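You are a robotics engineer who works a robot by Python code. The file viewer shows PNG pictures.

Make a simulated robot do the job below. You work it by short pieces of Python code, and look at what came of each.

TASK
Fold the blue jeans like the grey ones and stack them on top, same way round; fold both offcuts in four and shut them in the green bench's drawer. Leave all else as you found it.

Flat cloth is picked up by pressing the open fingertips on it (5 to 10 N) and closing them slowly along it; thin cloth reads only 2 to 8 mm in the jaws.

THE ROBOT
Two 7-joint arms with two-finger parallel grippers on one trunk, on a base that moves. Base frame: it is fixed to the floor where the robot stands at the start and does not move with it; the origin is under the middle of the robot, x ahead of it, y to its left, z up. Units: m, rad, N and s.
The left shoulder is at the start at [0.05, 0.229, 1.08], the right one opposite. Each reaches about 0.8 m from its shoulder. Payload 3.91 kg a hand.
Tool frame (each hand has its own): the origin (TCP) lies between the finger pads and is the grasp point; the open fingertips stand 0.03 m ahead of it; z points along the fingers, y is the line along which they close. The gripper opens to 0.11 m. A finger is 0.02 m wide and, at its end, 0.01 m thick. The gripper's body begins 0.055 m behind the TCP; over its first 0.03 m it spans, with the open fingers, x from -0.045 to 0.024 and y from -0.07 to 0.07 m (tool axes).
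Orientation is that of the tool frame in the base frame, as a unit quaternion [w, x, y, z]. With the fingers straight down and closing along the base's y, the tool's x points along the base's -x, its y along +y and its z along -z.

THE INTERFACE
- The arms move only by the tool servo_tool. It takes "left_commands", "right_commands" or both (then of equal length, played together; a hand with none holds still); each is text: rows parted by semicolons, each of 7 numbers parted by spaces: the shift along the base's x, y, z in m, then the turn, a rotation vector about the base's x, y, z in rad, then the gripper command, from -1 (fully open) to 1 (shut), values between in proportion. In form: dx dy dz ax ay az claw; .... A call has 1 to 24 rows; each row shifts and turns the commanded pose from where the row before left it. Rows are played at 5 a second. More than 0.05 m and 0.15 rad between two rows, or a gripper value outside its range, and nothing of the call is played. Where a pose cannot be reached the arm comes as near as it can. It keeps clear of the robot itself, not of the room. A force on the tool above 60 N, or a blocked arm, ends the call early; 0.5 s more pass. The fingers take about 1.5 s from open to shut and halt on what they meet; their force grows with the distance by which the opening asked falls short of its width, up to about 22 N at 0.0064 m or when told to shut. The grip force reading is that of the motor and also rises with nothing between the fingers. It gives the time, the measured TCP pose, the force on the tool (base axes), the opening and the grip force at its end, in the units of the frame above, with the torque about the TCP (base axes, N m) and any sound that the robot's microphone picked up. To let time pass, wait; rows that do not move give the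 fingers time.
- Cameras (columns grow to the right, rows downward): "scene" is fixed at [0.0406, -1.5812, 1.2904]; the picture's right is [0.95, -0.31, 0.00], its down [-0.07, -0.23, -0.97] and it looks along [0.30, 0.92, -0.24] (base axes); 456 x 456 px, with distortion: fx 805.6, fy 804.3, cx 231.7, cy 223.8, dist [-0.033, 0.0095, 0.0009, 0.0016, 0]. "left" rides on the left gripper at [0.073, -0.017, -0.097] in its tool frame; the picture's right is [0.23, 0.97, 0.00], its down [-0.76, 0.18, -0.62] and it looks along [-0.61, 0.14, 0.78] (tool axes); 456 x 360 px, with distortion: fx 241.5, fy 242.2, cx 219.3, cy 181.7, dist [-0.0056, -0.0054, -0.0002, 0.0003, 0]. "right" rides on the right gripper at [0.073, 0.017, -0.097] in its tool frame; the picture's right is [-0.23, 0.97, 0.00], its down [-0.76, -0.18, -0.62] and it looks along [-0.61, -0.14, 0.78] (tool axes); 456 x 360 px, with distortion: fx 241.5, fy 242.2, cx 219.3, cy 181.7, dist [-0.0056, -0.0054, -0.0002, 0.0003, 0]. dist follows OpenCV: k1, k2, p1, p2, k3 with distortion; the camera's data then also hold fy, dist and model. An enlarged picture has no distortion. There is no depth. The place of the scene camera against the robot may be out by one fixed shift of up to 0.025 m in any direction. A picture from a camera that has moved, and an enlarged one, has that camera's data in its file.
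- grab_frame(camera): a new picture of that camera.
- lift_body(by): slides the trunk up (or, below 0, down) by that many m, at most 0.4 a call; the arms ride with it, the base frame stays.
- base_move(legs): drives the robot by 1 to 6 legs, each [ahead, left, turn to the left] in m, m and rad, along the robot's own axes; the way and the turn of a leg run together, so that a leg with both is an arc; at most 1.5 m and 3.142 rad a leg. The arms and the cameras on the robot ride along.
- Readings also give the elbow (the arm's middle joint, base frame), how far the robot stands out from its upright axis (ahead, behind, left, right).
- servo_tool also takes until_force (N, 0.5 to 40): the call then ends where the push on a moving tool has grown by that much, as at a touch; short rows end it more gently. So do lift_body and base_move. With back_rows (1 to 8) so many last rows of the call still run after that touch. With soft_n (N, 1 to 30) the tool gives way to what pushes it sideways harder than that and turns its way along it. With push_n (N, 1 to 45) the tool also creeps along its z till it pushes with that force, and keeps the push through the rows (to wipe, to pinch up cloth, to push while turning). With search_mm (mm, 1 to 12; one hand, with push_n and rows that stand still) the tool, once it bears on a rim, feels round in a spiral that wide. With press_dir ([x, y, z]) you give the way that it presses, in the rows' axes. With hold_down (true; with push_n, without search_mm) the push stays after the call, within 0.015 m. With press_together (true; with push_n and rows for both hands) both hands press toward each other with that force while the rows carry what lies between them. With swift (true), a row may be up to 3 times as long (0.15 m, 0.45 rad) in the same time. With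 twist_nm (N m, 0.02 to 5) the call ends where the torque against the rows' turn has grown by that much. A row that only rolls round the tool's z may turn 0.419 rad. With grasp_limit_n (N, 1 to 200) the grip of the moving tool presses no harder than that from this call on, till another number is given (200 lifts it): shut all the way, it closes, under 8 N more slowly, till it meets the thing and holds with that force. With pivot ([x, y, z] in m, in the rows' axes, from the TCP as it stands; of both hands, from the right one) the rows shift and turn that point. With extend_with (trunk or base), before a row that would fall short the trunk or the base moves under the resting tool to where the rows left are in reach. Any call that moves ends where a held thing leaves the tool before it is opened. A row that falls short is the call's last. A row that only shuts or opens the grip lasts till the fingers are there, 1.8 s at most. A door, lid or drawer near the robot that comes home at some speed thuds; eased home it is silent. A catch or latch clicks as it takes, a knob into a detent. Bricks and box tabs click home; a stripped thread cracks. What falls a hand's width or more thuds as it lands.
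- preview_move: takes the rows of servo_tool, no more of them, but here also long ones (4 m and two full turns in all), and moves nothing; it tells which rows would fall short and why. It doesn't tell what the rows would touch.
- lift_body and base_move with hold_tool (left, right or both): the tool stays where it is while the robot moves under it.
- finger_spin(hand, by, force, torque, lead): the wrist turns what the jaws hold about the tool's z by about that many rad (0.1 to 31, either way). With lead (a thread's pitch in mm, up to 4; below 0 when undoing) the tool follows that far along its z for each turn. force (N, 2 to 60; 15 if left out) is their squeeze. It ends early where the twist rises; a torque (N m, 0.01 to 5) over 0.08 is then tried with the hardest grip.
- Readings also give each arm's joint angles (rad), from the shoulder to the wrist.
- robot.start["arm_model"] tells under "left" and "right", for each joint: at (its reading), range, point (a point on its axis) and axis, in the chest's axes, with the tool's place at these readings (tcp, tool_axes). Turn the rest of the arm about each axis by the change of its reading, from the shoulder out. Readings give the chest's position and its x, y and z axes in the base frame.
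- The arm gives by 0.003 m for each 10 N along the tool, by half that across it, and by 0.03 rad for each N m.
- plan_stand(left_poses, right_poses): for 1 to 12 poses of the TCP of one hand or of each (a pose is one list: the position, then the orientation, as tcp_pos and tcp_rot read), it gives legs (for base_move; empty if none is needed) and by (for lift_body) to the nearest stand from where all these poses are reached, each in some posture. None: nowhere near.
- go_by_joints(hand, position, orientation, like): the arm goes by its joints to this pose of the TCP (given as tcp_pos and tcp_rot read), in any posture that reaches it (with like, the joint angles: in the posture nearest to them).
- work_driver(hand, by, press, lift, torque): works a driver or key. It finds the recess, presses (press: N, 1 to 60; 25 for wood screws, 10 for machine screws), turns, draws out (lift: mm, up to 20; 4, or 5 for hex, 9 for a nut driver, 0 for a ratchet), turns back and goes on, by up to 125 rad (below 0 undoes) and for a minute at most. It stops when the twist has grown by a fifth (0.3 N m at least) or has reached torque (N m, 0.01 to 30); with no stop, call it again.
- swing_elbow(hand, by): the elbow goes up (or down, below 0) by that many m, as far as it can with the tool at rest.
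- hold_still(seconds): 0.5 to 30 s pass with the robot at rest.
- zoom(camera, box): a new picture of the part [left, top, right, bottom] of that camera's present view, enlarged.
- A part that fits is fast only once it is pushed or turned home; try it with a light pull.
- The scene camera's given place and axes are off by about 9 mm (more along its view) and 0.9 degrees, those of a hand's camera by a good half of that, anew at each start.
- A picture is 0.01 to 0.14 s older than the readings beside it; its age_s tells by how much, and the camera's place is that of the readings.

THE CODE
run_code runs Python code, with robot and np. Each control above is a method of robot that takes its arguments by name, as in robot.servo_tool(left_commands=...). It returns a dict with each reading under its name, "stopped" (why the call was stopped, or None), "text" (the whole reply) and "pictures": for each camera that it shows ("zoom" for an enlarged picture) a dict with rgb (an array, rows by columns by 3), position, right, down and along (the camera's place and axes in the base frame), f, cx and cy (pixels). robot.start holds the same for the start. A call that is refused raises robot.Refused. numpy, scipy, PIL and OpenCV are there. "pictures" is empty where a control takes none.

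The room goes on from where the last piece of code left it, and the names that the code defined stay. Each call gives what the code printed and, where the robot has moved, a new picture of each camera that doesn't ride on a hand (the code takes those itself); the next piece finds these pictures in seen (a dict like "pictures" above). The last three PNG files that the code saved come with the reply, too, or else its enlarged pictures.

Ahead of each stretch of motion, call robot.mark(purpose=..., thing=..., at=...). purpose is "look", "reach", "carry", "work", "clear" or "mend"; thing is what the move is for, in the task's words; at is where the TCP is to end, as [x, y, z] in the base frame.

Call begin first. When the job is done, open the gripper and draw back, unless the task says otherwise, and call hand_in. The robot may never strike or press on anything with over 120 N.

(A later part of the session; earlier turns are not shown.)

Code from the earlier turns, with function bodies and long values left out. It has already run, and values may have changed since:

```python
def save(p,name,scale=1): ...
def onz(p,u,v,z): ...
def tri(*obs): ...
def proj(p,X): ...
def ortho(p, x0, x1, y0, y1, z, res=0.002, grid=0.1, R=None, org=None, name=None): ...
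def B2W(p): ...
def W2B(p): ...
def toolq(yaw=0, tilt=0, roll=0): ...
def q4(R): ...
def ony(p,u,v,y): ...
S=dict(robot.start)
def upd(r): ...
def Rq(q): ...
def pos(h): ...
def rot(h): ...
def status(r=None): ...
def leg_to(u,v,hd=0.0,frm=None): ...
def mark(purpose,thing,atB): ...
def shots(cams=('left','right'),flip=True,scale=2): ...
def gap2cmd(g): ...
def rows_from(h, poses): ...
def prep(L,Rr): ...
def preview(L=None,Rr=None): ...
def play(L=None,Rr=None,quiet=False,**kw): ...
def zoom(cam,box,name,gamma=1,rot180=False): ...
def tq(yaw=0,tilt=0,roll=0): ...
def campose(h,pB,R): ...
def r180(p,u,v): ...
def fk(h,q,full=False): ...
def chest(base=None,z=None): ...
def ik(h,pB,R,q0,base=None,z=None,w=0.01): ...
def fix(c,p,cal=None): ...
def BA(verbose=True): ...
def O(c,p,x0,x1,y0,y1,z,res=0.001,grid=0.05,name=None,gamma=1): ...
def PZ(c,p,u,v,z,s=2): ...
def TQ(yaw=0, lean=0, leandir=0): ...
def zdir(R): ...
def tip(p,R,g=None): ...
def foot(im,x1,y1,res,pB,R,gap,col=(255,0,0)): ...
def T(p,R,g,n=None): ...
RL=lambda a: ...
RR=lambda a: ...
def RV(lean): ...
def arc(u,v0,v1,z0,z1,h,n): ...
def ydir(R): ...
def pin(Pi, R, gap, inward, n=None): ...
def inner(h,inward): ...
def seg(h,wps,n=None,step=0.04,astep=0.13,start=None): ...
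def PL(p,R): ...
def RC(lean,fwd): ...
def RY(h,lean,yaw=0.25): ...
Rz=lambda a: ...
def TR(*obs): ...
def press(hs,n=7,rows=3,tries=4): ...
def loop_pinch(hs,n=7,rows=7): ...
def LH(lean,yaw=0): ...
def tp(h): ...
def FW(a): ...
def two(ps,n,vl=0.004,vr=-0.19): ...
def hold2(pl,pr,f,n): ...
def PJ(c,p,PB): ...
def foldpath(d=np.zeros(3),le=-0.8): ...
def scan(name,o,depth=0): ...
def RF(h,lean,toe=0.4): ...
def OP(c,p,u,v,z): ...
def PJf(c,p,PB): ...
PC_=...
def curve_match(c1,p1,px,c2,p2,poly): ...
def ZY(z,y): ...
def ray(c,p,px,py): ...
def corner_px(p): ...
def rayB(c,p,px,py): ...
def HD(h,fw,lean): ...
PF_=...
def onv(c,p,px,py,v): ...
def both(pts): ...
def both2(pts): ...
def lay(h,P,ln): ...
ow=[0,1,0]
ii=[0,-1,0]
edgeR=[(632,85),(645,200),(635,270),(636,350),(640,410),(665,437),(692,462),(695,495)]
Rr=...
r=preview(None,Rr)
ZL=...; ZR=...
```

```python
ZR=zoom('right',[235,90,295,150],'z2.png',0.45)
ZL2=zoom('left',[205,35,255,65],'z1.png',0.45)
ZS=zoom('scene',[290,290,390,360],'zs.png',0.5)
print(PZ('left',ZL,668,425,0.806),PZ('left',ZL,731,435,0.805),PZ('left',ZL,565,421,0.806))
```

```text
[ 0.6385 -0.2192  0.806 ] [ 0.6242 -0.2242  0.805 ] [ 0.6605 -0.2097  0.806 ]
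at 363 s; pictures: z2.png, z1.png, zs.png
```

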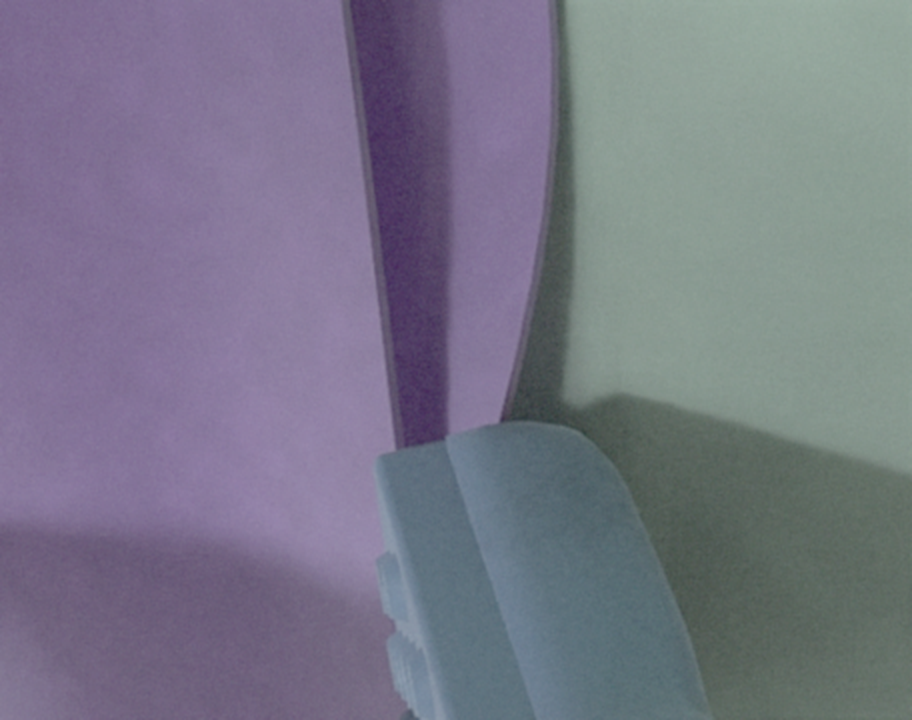

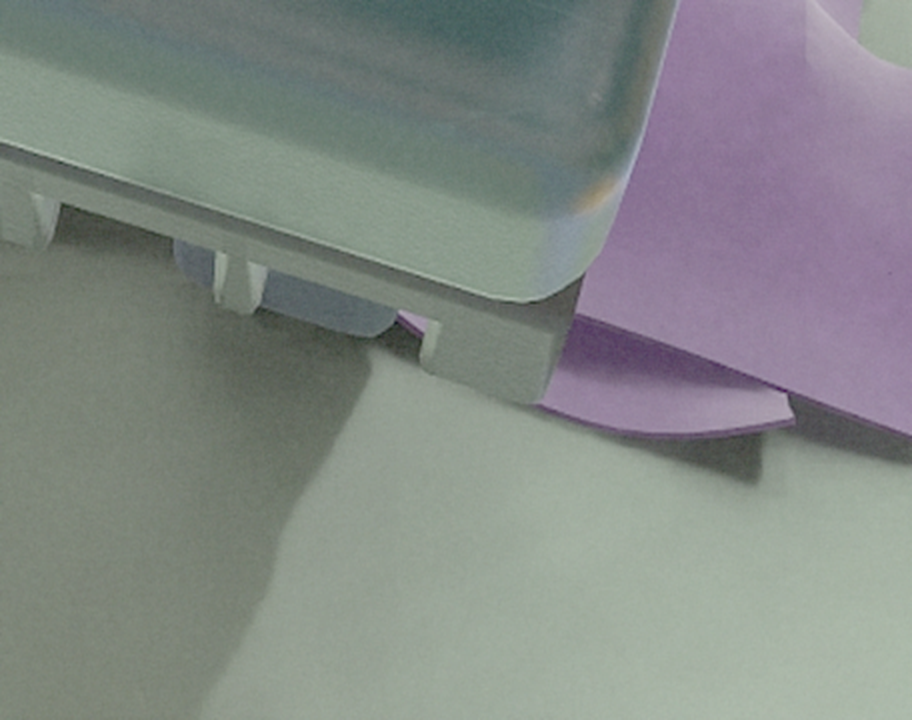

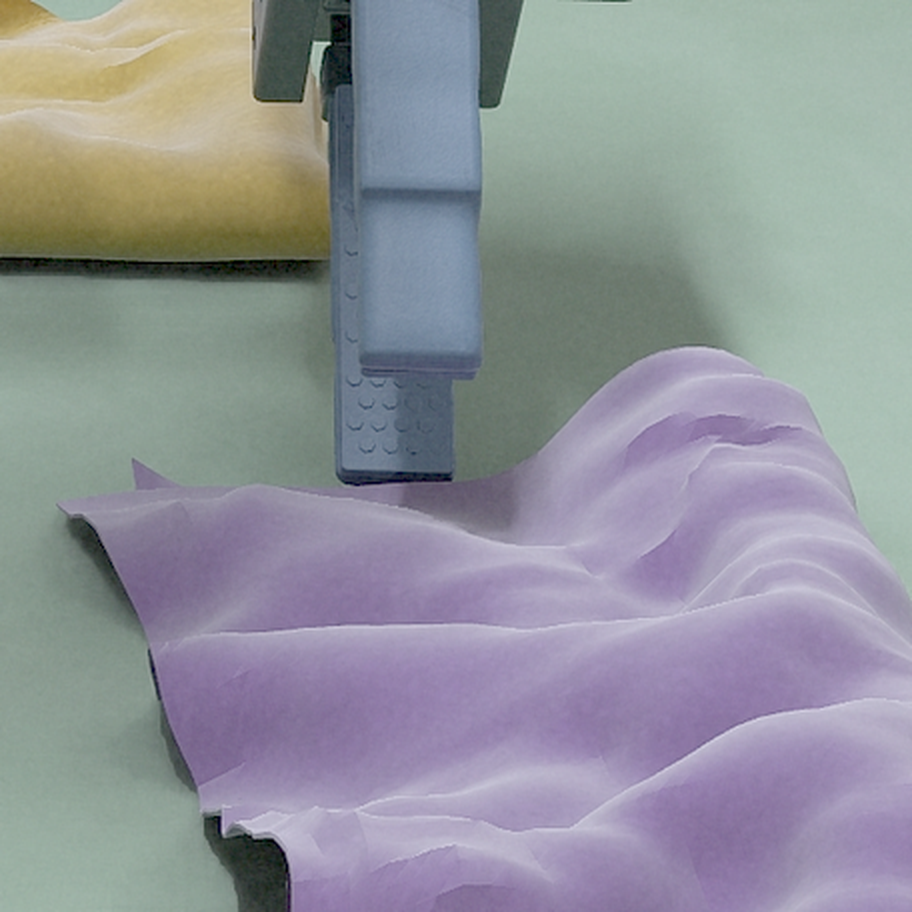

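```python
mark('mend','purple offcut',[0.684,-0.237,0.835])
Rr=seg('right',[pin([0.684,-0.216,0.815],RV(-0.45),0.038,ow,2),pin([0.684,-0.219,0.812],RV(-0.015),0.036,ow,4),pin([0.684,-0.219,0.807],RV(-0.015),0.036,ow,1)])
play(None,Rr)
T0=W2B(S['right_ft_torque']);print(T0)
press(['right'],7)
print(inner('right',ow),inner('right',ii))
ZL=zoom('left',[160,0,280,90],'z1.png',0.5)
ZR=zoom('right',[150,80,300,230],'z2.png',0.55)
```

```text
stopped: None | t 365.6 | extra: ["right joints allow a turn about the tool's z of: [5.236, -0.873]", 'stops so far: 2']
left pos [0.657  0.0982 0.9528] z [ 0.09 -0.91 -0.41] y [-0.99 -0.1   0.  ] F [-0.   0.1  0.1] gap 0.0403 gf 0.0 q [ 0.87  1.2  -0.83  1.62 -0.72  1.23 -1.3 ]
right pos [ 0.6839 -0.2364  0.8369] z [-0.   -0.02 -1.  ] y [-0.    1.   -0.02] F [-0.3 -0.2 -0.2] gap 0.037 gf 0.0 q [ 1.74  0.34 -1.98  1.51 -1.39  1.25 -2.03]
base [ 0.1968 -0.162 ] 0.003 chest z 1.0799 out [0.54, 0.3, 0.58, 0.38]
[ 0.0368 -0.0718  0.02  ]
right pressed [ 0.6845 -0.2364  0.8351] F [-0.5 -2.5  9.3] T [ 0.218 -0.102  0.01 ]
[ 0.6846 -0.2194  0.8048] [ 0.6847 -0.2544  0.8054]
at 366 s; pictures: scene, z1.png, z2.png
```

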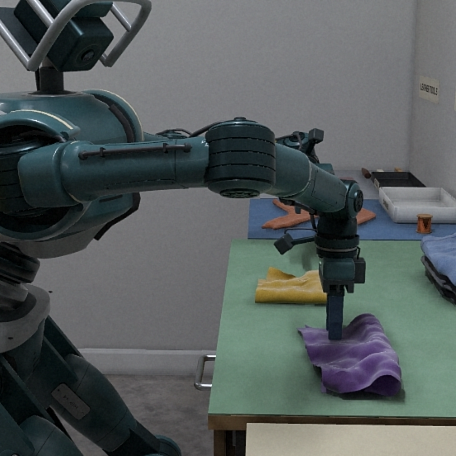

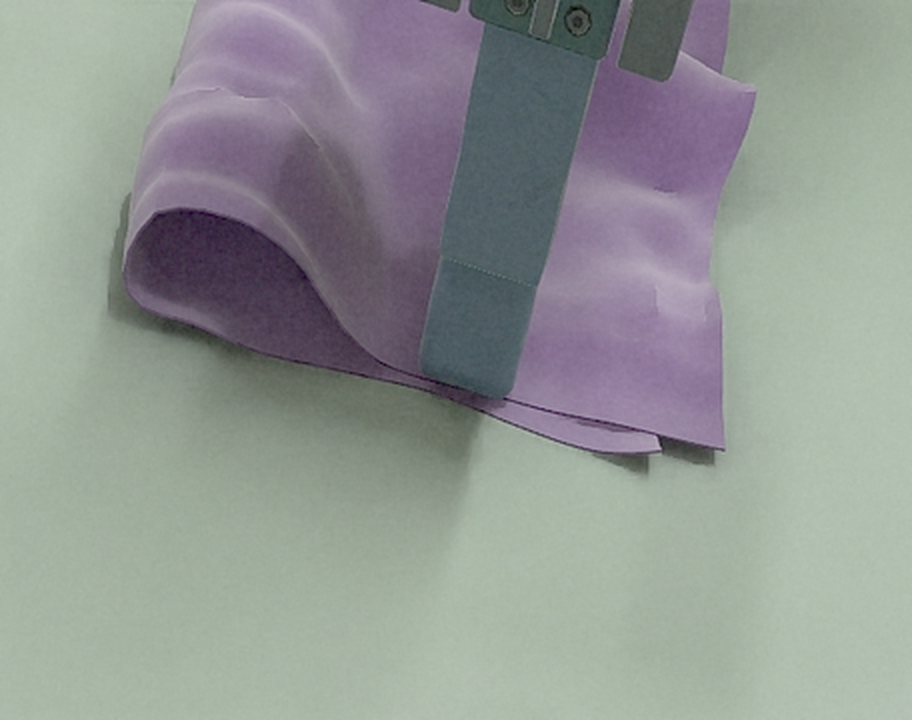

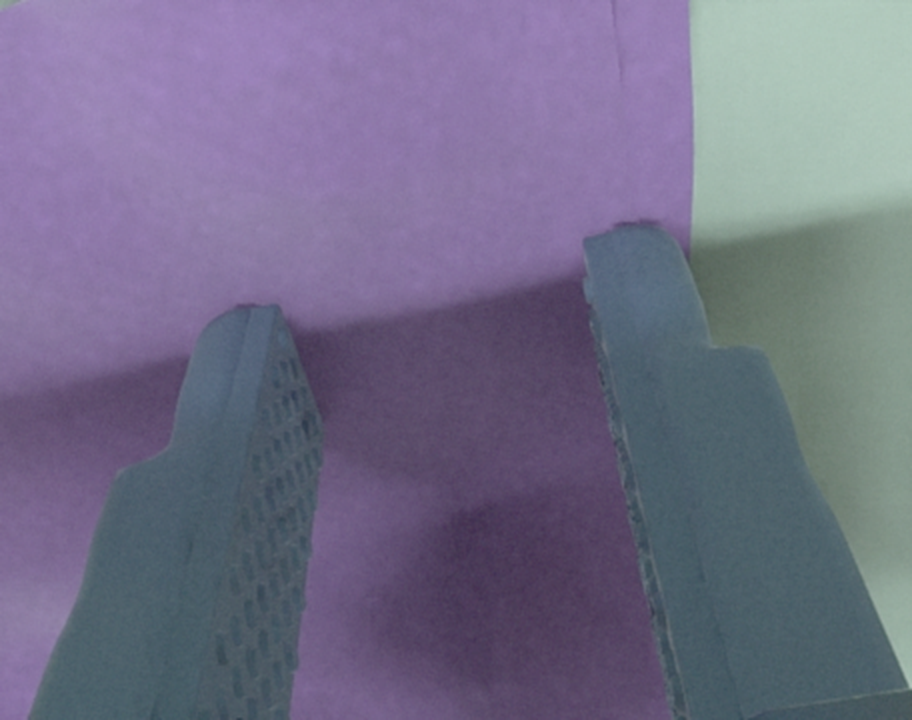

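```python
mark('mend','purple offcut',[0.684,-0.237,0.835])
Rr=seg('right',[T(tp('right'),RV(0.008),None,1),(None,None,None,2)])
play(None,Rr,push_n=7,quiet=True);print(W2B(S['right_contact_force']),W2B(S['right_ft_torque']))
r=loop_pinch(['right'],7,7)
print(W2B(S['right_ft_torque']))
ZL=zoom('left',[160,0,280,90],'z1.png',0.5)
ZR=zoom('right',[150,80,300,230],'z2.png',0.55)
```

```text
[-0.3669 -1.6234  6.7   ] [ 0.1265 -0.1136  0.02  ]
stopped: None | t 375.4 | extra: ["right joints allow a turn about the tool's z of: [5.236, -0.873]", 'stops so far: 2']
left pos [0.6566 0.0982 0.9531] z [ 0.09 -0.91 -0.41] y [-0.99 -0.1   0.  ] F [ 0.  -0.1 -0.4] gap 0.0403 gf 0.1 q [ 0.87  1.2  -0.83  1.62 -0.72  1.23 -1.3 ]
right pos [ 0.6844 -0.236   0.8347] z [-0.01  0.01 -1.  ] y [0.   1.   0.01] F [-1.  -0.5  7.5] gap 0.0054 gf 3.7 q [ 1.72  0.35 -1.96  1.51 -1.39  1.24 -2.04]
base [ 0.1968 -0.162 ] 0.003 chest z 1.0799 out [0.54, 0.3, 0.58, 0.39]
[ 0.1393 -0.0025  0.03  ]
at 375 s; pictures: scene, z1.png, z2.png
```

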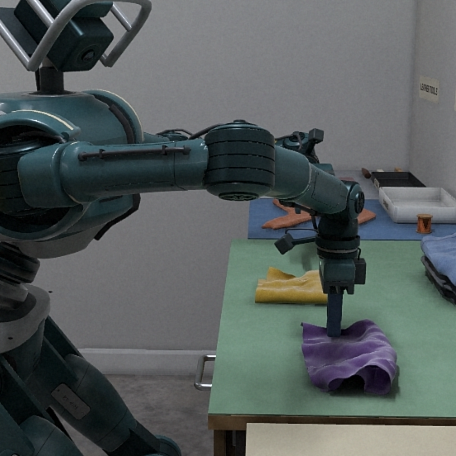

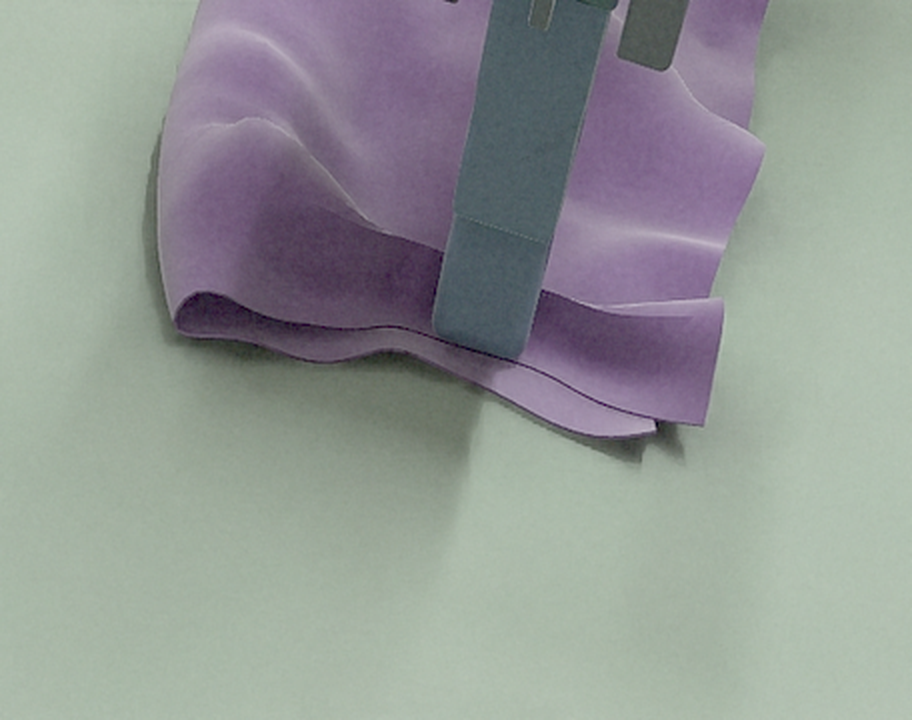

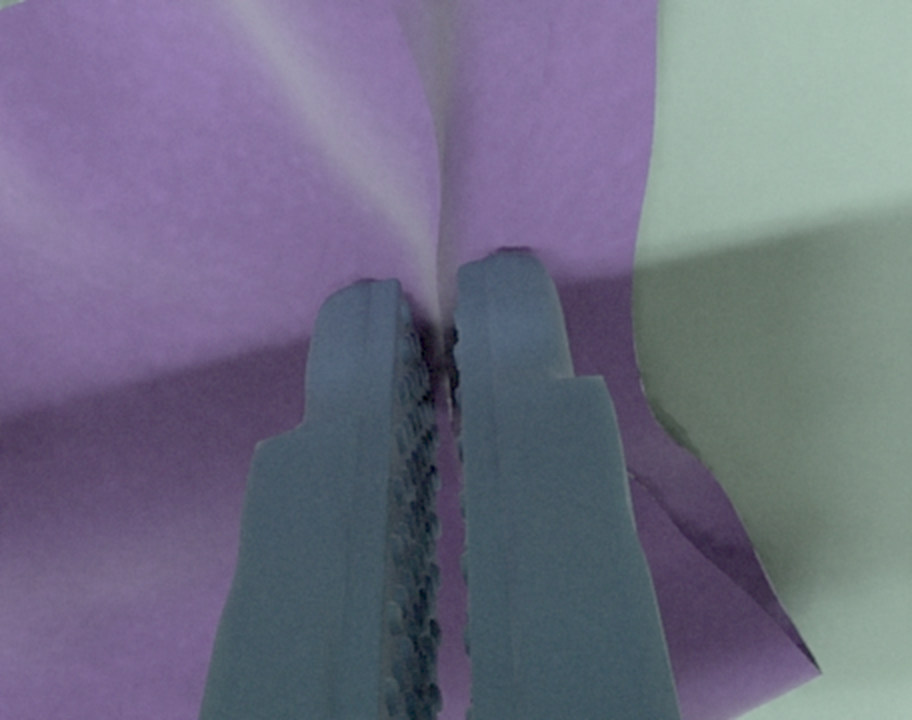

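```python
mark('work','purple offcut',[0.686,-0.27,0.91])
Rr=seg('right',[T([0.6845,-0.237,0.825],RV(-0.02),1,2),T([0.685,-0.25,0.858],RV(0.0),1,2),T([0.686,-0.275,0.882],RV(0.08),1,2)])
play(None,Rr)
ZL=zoom('left',[150,0,290,105],'z1.png',0.5)
p=shots(['right']);PK_=p
ZS=zoom('scene',[276,260,436,420],'zs.png',0.55)
```

```text
stopped: None | t 377.2 | extra: ["right joints allow a turn about the tool's z of: [5.411, -0.873]", 'stops so far: 2']
left pos [0.657  0.0982 0.9528] z [ 0.09 -0.91 -0.41] y [-1.  -0.1  0. ] F [ 0.1 -0.3  0. ] gap 0.0403 gf 0.1 q [ 0.87  1.2  -0.83  1.62 -0.72  1.23 -1.3 ]
right pos [ 0.6855 -0.2786  0.9085] z [ 0.    0.08 -1.  ] y [-0.    1.    0.08] F [-0.6  0.1  0. ] gap 0.0021 gf 22.4 q [ 1.84  0.53 -1.88  1.61 -1.31  1.33 -2.13]
base [ 0.1968 -0.162 ] 0.003 chest z 1.08 out [0.54, 0.3, 0.58, 0.44]
at 377 s; pictures: scene, z1.png, right.png, zs.png
```

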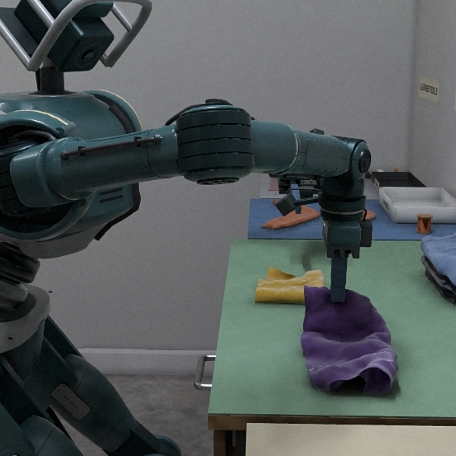

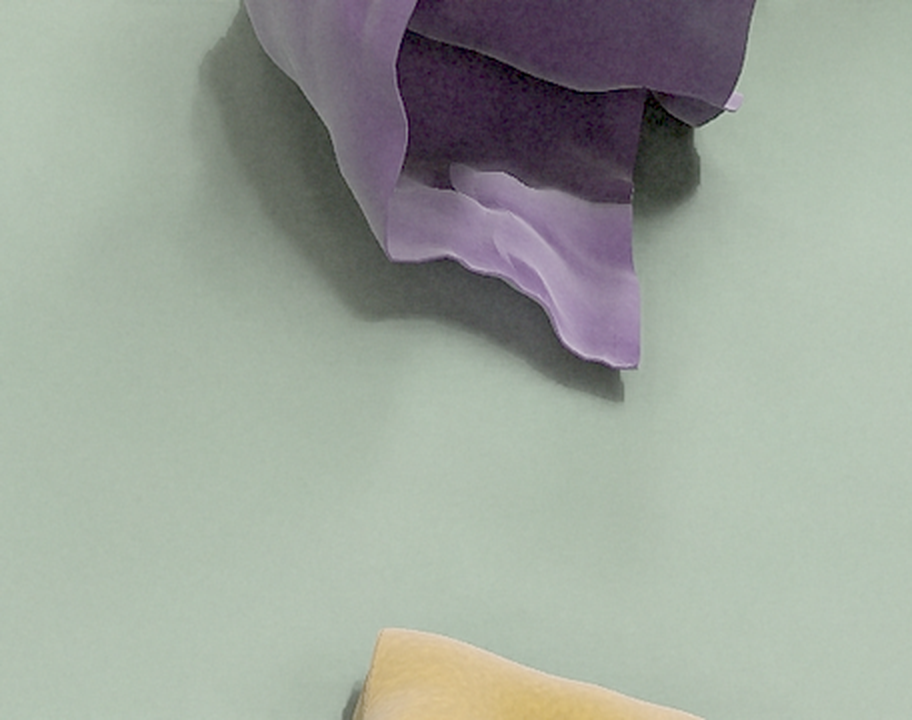

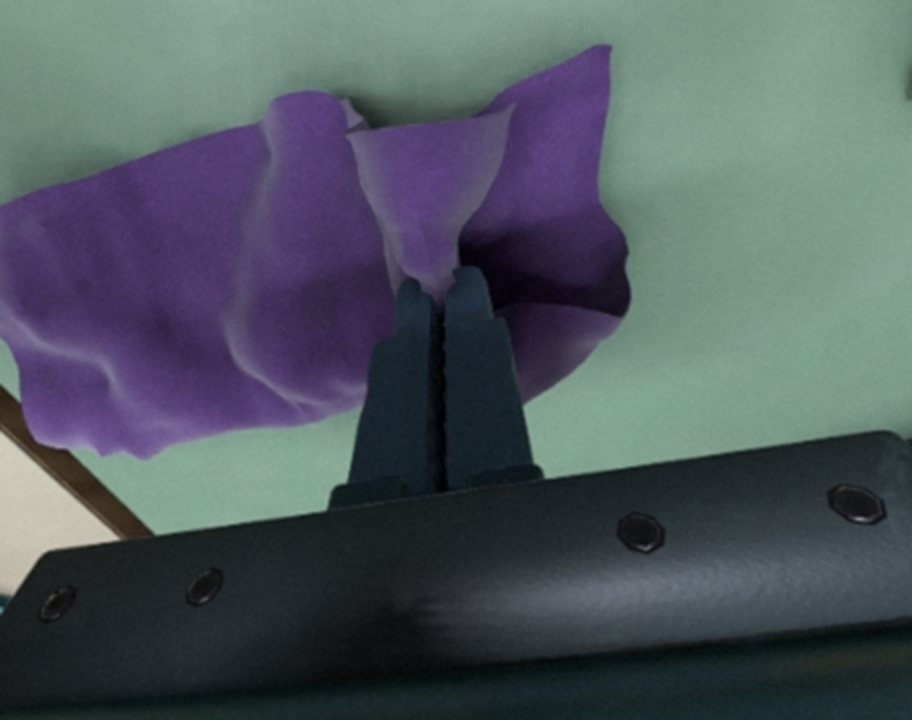

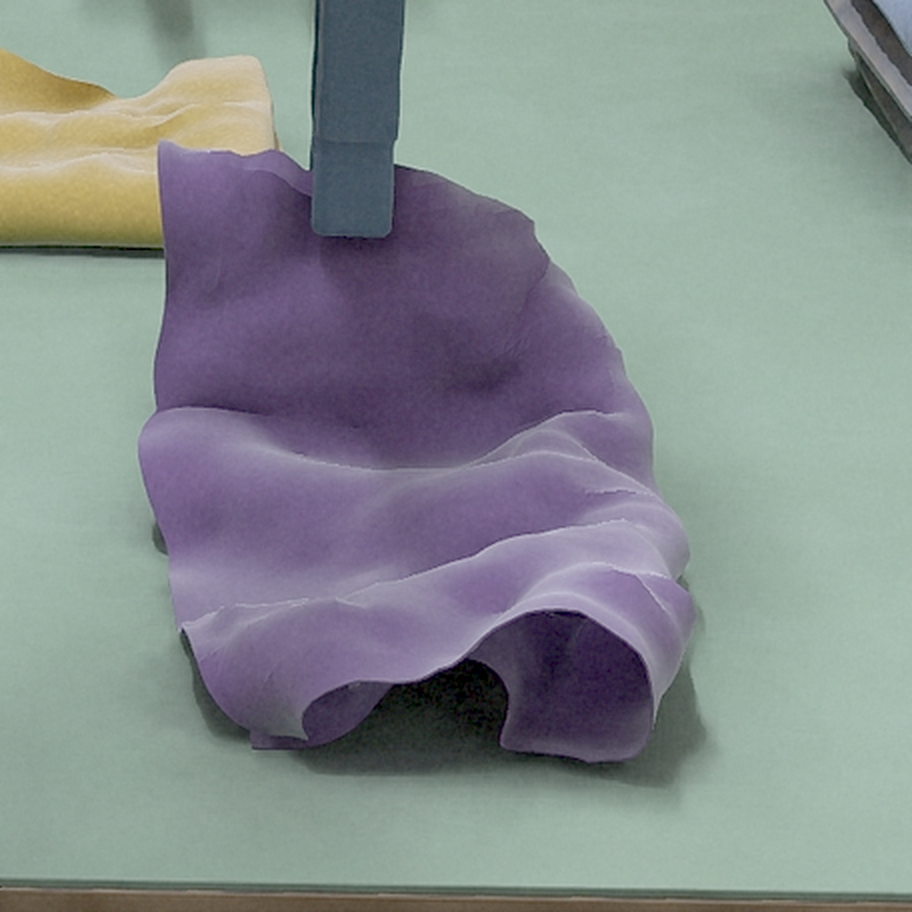

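```python
print('bc',TR(('left',ZL,637,367),('right',p['right'],610,45)))
print('far end',TR(('left',ZL,388,258),('right',p['right'],627,315)))
print('top corner',PZ('right',p['right'],516,103,0.885))
print('BR',PZ('scene',ZS,252,748,0.808),'arch foot',PZ('scene',ZS,502,748,0.806))
print([onv('scene',ZS,x,y,-0.452) for x,y in [(385,690),(420,680),(470,660),(508,695)]])
```

```text
bc (array([ 0.6418, -0.2057,  0.8152]), [0.002, 0.002])
far end (array([ 0.7193, -0.2049,  0.8347]), [0.0187, 0.0187])
top corner [ 0.6399 -0.2513  0.885 ]
BR [ 0.6502 -0.459   0.808 ] arch foot [ 0.7098 -0.4494  0.806 ]
[array([ 0.6813, -0.452 ,  0.8208]), array([ 0.6894, -0.452 ,  0.8237]), array([ 0.7008, -0.452 ,  0.8292]), array([ 0.7101, -0.452 ,  0.8207])]
at 377 s; pictures: none, as the robot has not moved
```

```python
print('cream corner',TR(('right',PF_['right'],312,372),('left',PC_['left'],620,268)))
mark('mend','purple offcut',[0.685,-0.234,0.838])
Rr=seg('right',[T([0.685,-0.25,0.855],RV(0.0),1,2),T([0.685,-0.234,0.825],RV(0.0),1,2),T([0.685,-0.234,0.808],RV(0.0),1,2),(None,None,gap2cmd(0.038),4)])
play(None,Rr,quiet=True)
mark('reach','purple offcut',[0.695,-0.47,0.9])
Rr=seg('right',[T([0.685,-0.236,0.85],RV(0.02),gap2cmd(0.04),2),T([0.69,-0.33,0.905],RV(0.3),gap2cmd(0.05),3),pin([0.695,-0.485,0.865],RV(0.7),0.06,[0,-1,0],5)])
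r=preview(None,Rr)
if 'every row' in r['text']:
    play(None,Rr)
    ZL=zoom('left',[150,0,290,105],'z1.png',0.5)
    p=shots(['right']);PK_=p
    ZS=zoom('scene',[276,260,436,420],'zs.png',0.55)
```

```text
cream corner (array([ 0.5584, -0.5415,  0.8009]), [0.001, 0.001])
every row is in reach
stopped: None | t 387.6 | extra: ["right joints allow a turn about the tool's z of: [6.283, 0.0]", 'stops so far: 2']
left pos [0.6571 0.0981 0.9528] z [ 0.09 -0.91 -0.41] y [-0.99 -0.1   0.  ] F [-0.1  0.1  0. ] gap 0.0403 gf 0.0 q [ 0.87  1.2  -0.83  1.62 -0.72  1.23 -1.3 ]
right pos [ 0.6945 -0.4813  0.9074] z [-0.    0.65 -0.76] y [-0.    0.76  0.65] F [-0.7  0.3 -0.2] gap 0.0606 gf 0.0 q [ 1.58  1.11 -1.67  1.38 -0.85  1.33 -3.  ]
base [ 0.1968 -0.162 ] 0.003 chest z 1.0797 out [0.54, 0.3, 0.58, 0.56]
at 388 s; pictures: scene, z1.png, right.png, zs.png
```

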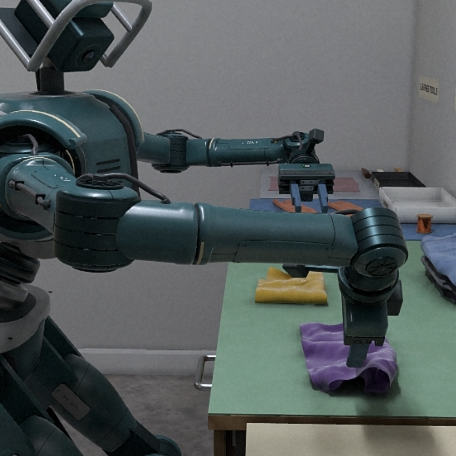

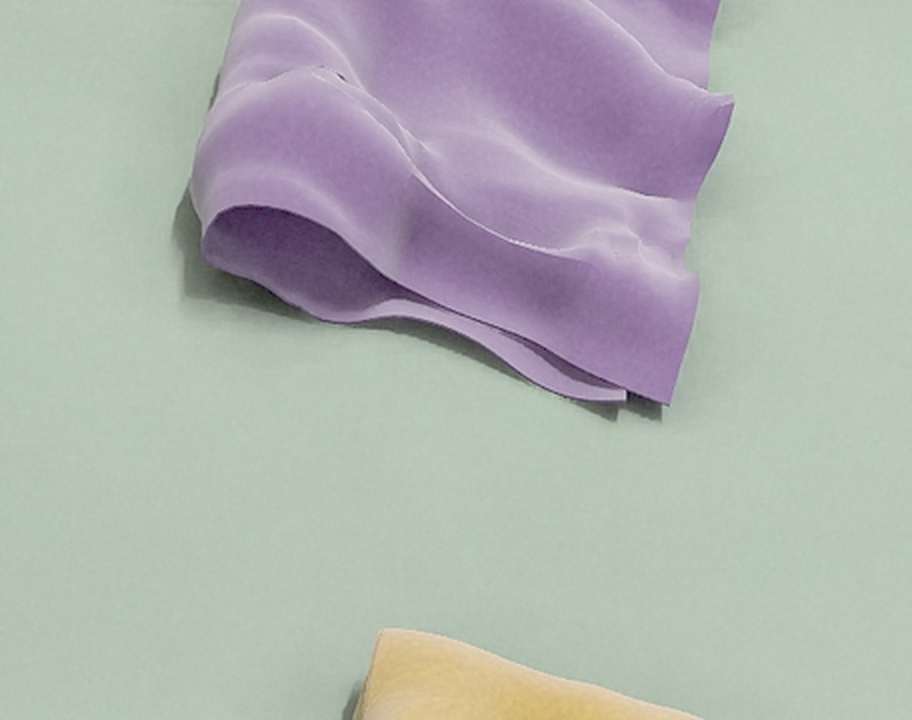

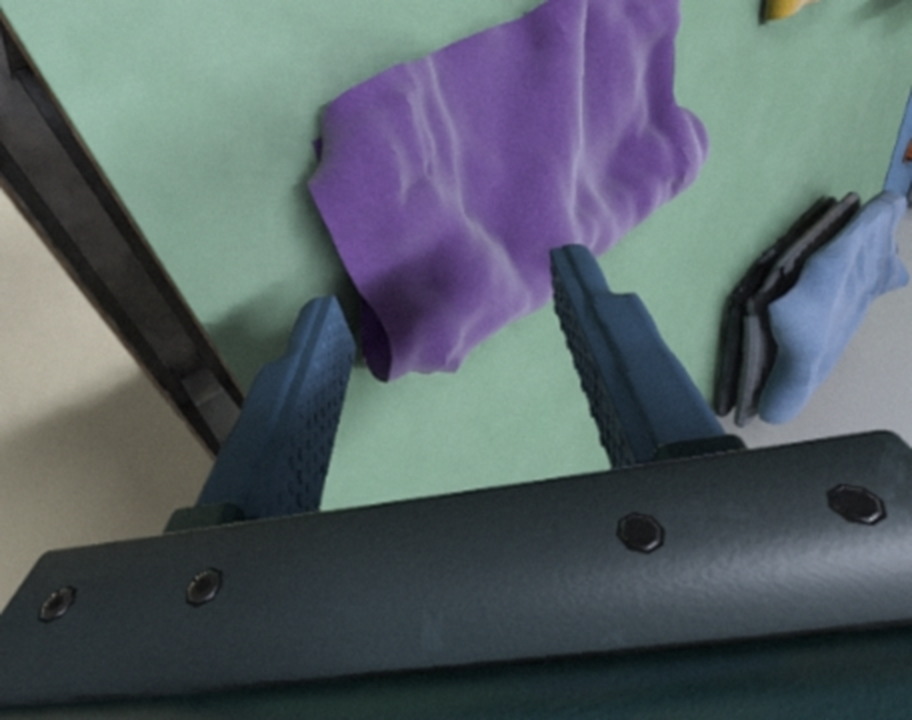

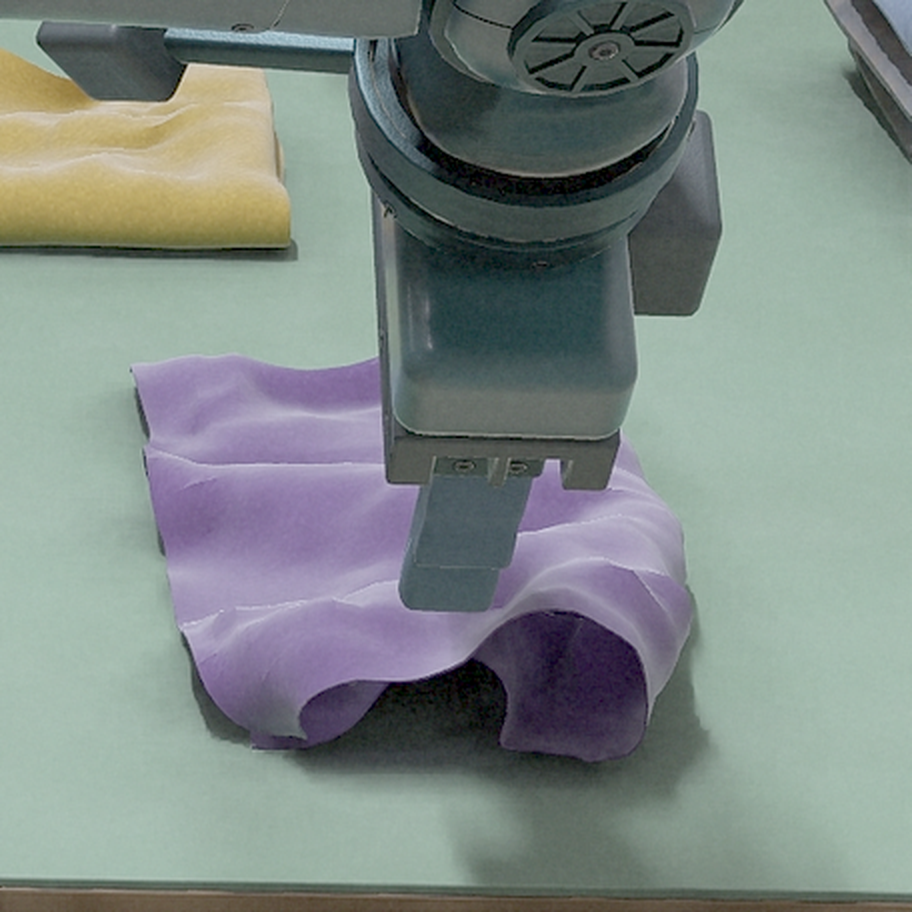

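```python
ZR=zoom('right',[130,50,260,200],'z2.png',0.45)
ZS2=zoom('scene',[315,350,405,410],'zs.png',0.35)
edge=[(312,190),(335,245),(350,280),(366,305),(382,322),(391,350)]
for px in [(330,690),(385,682),(420,678),(465,658),(500,625)]:
    print(px,curve_match('scene',ZS,px,'right',p['right'],edge))
ow=[0,-1,0]
for ln in (0.75,0.85,0.95):
    preview(None,seg('right',[pin([0.695,-0.485,0.812],RV(ln),0.06,ow,3),pin([0.695,-0.44,0.812],RV(ln),0.06,ow,3),pin([0.695,-0.438,0.82],RV(ln),0.0,ow,3)]))
```

```text
(330, 690) (array([ 0.6679, -0.4684,  0.8279]), 0.001, array([312., 190.]))
(385, 682) (array([ 0.6794, -0.4687,  0.8302]), 0.0001, array([325., 220.]))
(420, 678) (array([ 0.6875, -0.469 ,  0.8317]), 0.0, array([334., 243.]))
(465, 658) (array([ 0.6973, -0.471 ,  0.838 ]), 0.0, array([347., 274.]))
(500, 625) (array([ 0.7046, -0.4726,  0.8471]), 0.0001, array([363., 300.]))
every row is in reach
every row is in reach
every row is in reach
at 388 s; pictures: scene, z2.png, zs.png
```

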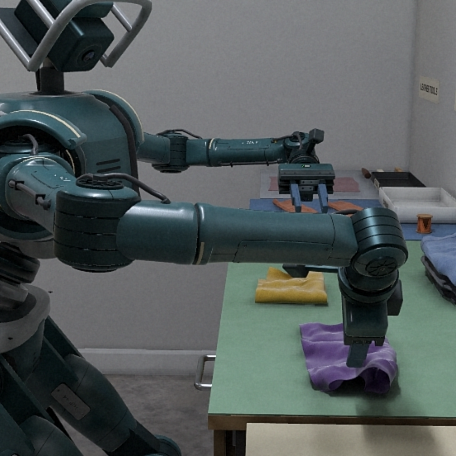

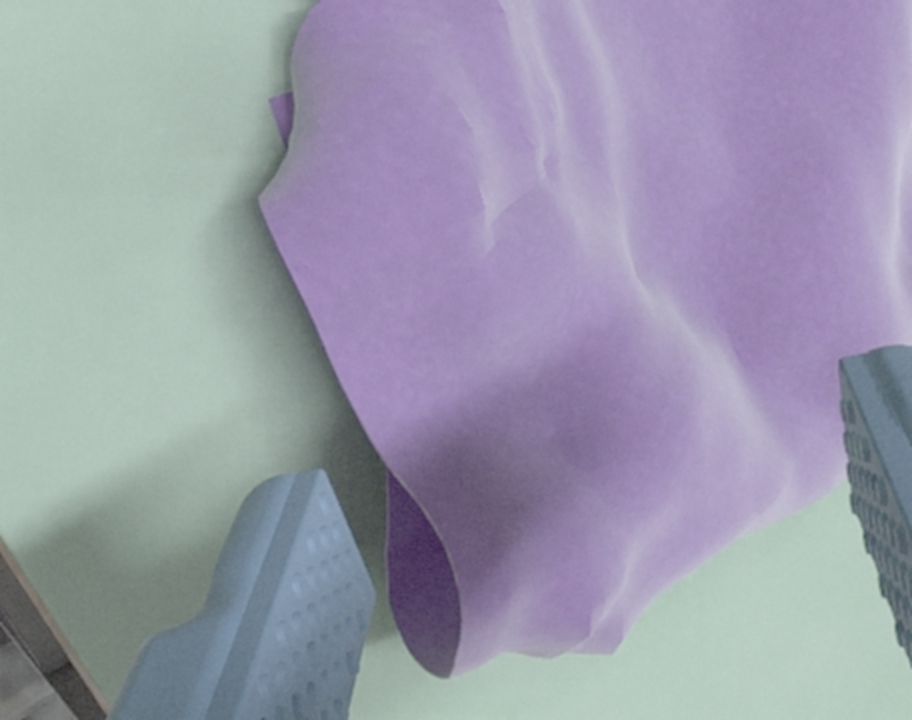

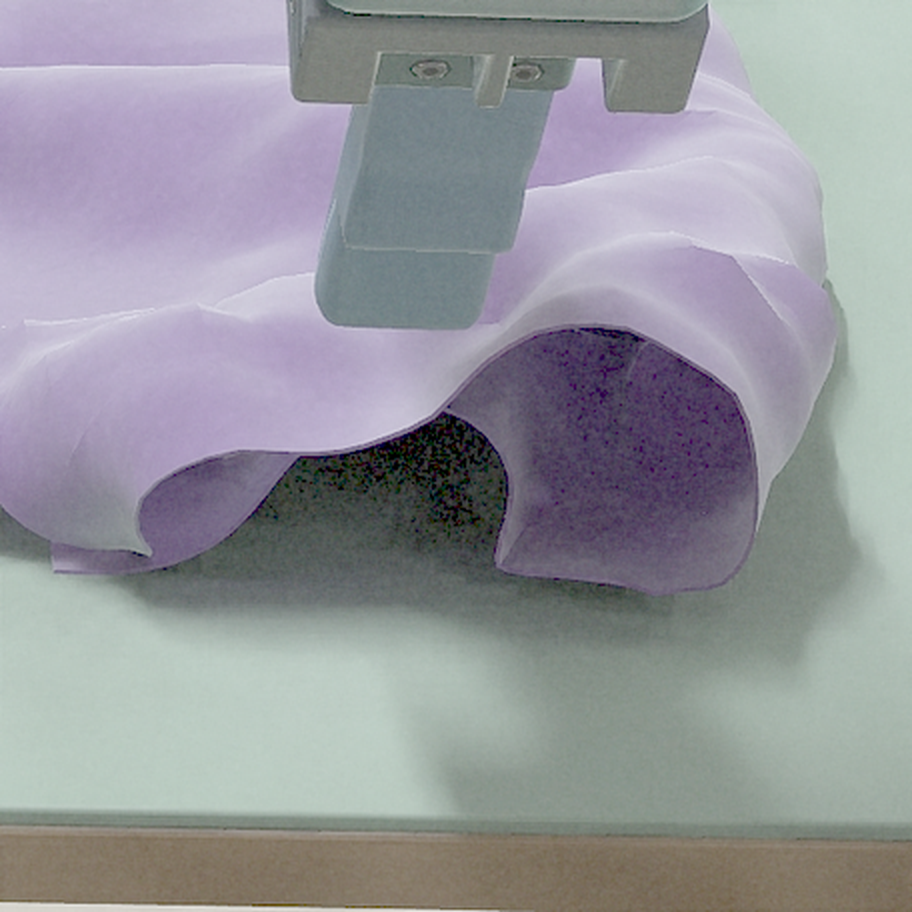

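```python
mark('reach','purple offcut',[0.694,-0.46,0.84])
Rr=seg('right',[pin([0.694,-0.486,0.825],RV(0.88),0.06,ow,2),pin([0.694,-0.478,0.8125],RV(0.95),0.06,ow,2),pin([0.694,-0.437,0.8122],RV(0.95),0.056,ow,4)])
play(None,Rr)
ZR=zoom('right',[130,80,300,230],'z2.png',0.45)
ZS2=zoom('scene',[305,330,415,420],'zs.png',0.4)
```

```text
stopped: None | t 389.8 | extra: ["right joints allow a turn about the tool's z of: [6.109, 0.0]", 'stops so far: 2']
left pos [0.657  0.0982 0.9527] z [ 0.09 -0.91 -0.41] y [-1.  -0.1  0. ] F [-0.1 -0.1  0.2] gap 0.0403 gf 0.0 q [ 0.87  1.2  -0.83  1.62 -0.72  1.23 -1.3 ]
right pos [ 0.6939 -0.4447  0.853 ] z [ 0.    0.81 -0.58] y [0.   0.58 0.81] F [-1.4  0.2 -0.2] gap 0.0576 gf 0.0 q [ 0.67  0.8  -0.4   1.32 -1.31  1.61 -2.92]
base [ 0.1968 -0.162 ] 0.003 chest z 1.0794 out [0.54, 0.3, 0.58, 0.52]
at 390 s; pictures: scene, z2.png, zs.png
```

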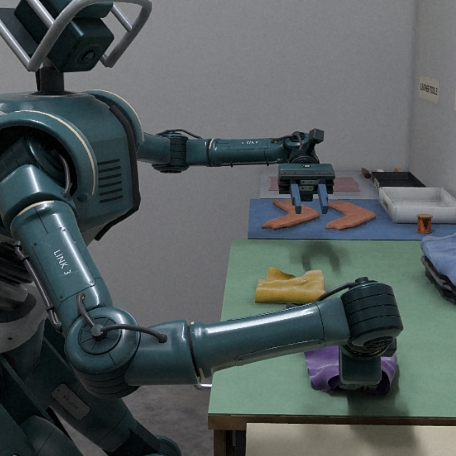

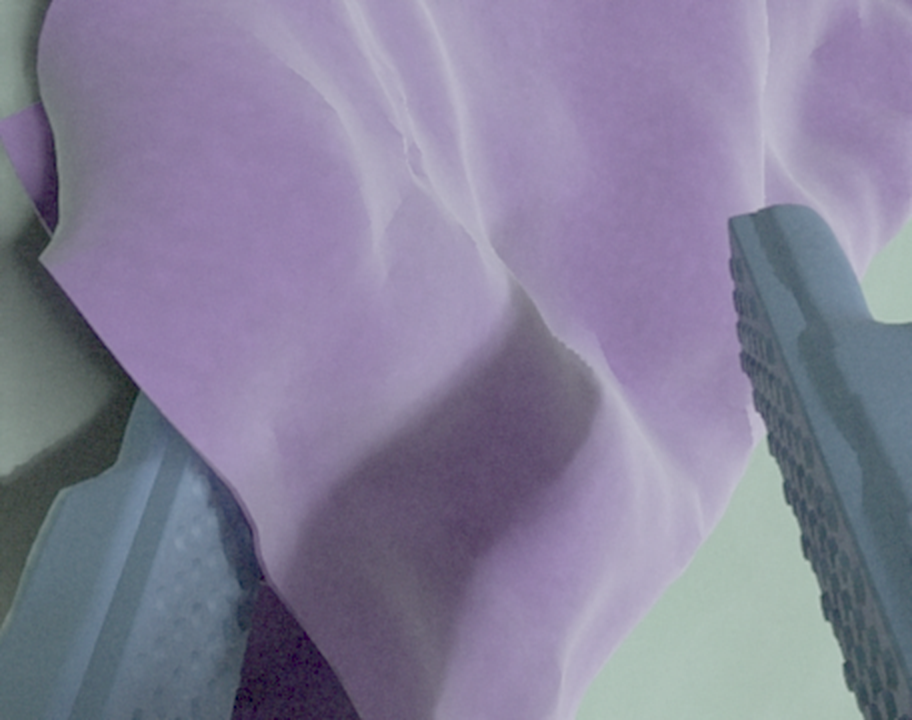

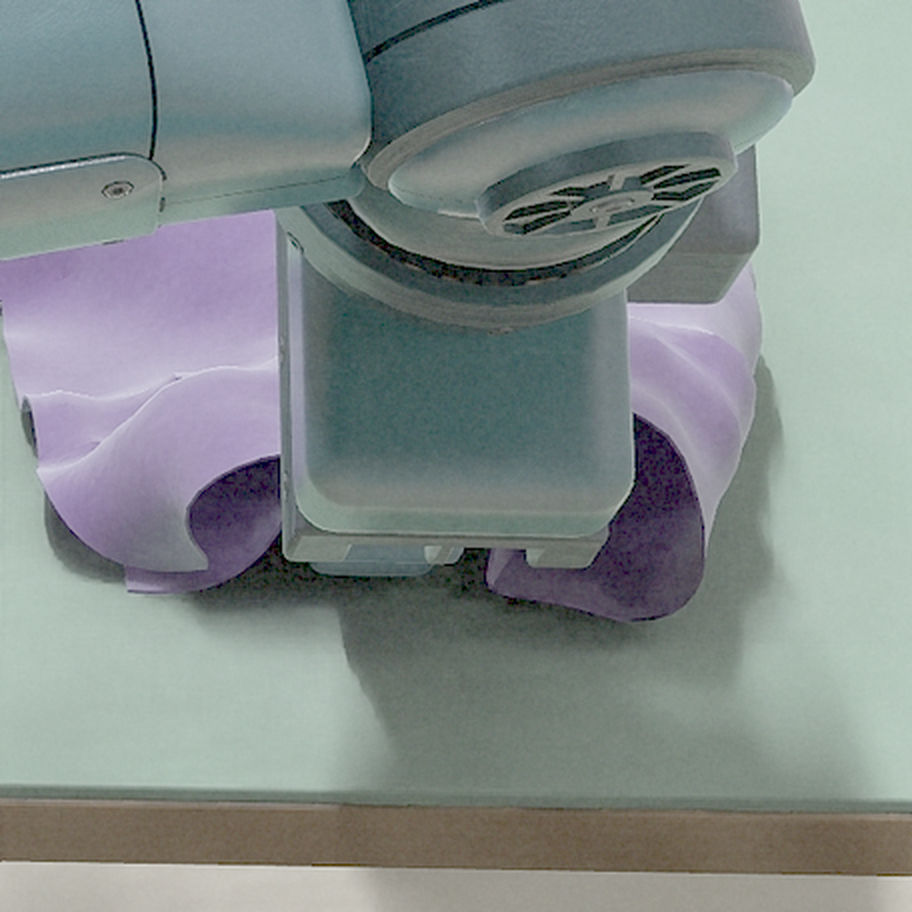

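```python
print(W2B(S['right_elbow']) if 'right_elbow' in S else [k for k in S if 'elbow' in k])
mark('work','purple offcut',[0.694,-0.43,0.89])
Rr=seg('right',[pin([0.694,-0.434,0.816],RV(0.92),0.025,ow,3),pin([0.694,-0.433,0.818],RV(0.87),0.0,ow,3),(None,None,1,1),(None,None,1,1)])
play(None,Rr)
ZR=zoom('right',[130,80,300,230],'z2.png',0.45)
if S['right_finger_gap']>0.0015:
    Rr=seg('right',[T([0.694,-0.43,0.84],RV(0.7),1,2),T([0.694,-0.413,0.868],RV(0.5),1,3)])
    play(None,Rr)
    p=shots(['right']);PL_=p
    ZS=zoom('scene',[276,260,436,420],'zs.png',0.55)
```

```text
[ 0.397  -0.6111  0.9161]
stopped: None | t 391.7 | extra: ["right joints allow a turn about the tool's z of: [6.109, 0.0]", 'stops so far: 2']
left pos [0.6571 0.0981 0.9528] z [ 0.09 -0.91 -0.41] y [-0.99 -0.1   0.  ] F [ 0.1 -0.1  0.2] gap 0.0403 gf 0.2 q [ 0.87  1.2  -0.83  1.62 -0.72  1.23 -1.3 ]
right pos [ 0.6944 -0.4558  0.8365] z [ 0.    0.76 -0.64] y [0.   0.64 0.76] F [-1.7  0.3 -0.1] gap 0.0022 gf 20.5 q [ 0.67  0.81 -0.44  1.31 -1.37  1.61 -2.94]
base [ 0.1968 -0.162 ] 0.003 chest z 1.0794 out [0.54, 0.3, 0.58, 0.52]
stopped: None | t 393.8 | extra: ["right joints allow a turn about the tool's z of: [5.585, -0.349]", 'stops so far: 2']
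left pos [0.6571 0.0981 0.9528] z [ 0.09 -0.91 -0.41] y [-0.99 -0.1   0.  ] F [-0.1 -0.1  0.1] gap 0.0403 gf 0.1 q [ 0.87  1.2  -0.83  1.62 -0.72  1.23 -1.3 ]
right pos [ 0.6939 -0.4269  0.8948] z [ 0.    0.48 -0.87] y [0.   0.87 0.48] F [-0.3 -0.5  0. ] gap 0.0022 gf 20.3 q [ 0.9   0.82 -0.59  1.54 -1.6   1.73 -2.61]
base [ 0.1968 -0.162 ] 0.003 chest z 1.0794 out [0.54, 0.3, 0.58, 0.52]
at 394 s; pictures: scene, z2.png, right.png, zs.png
```

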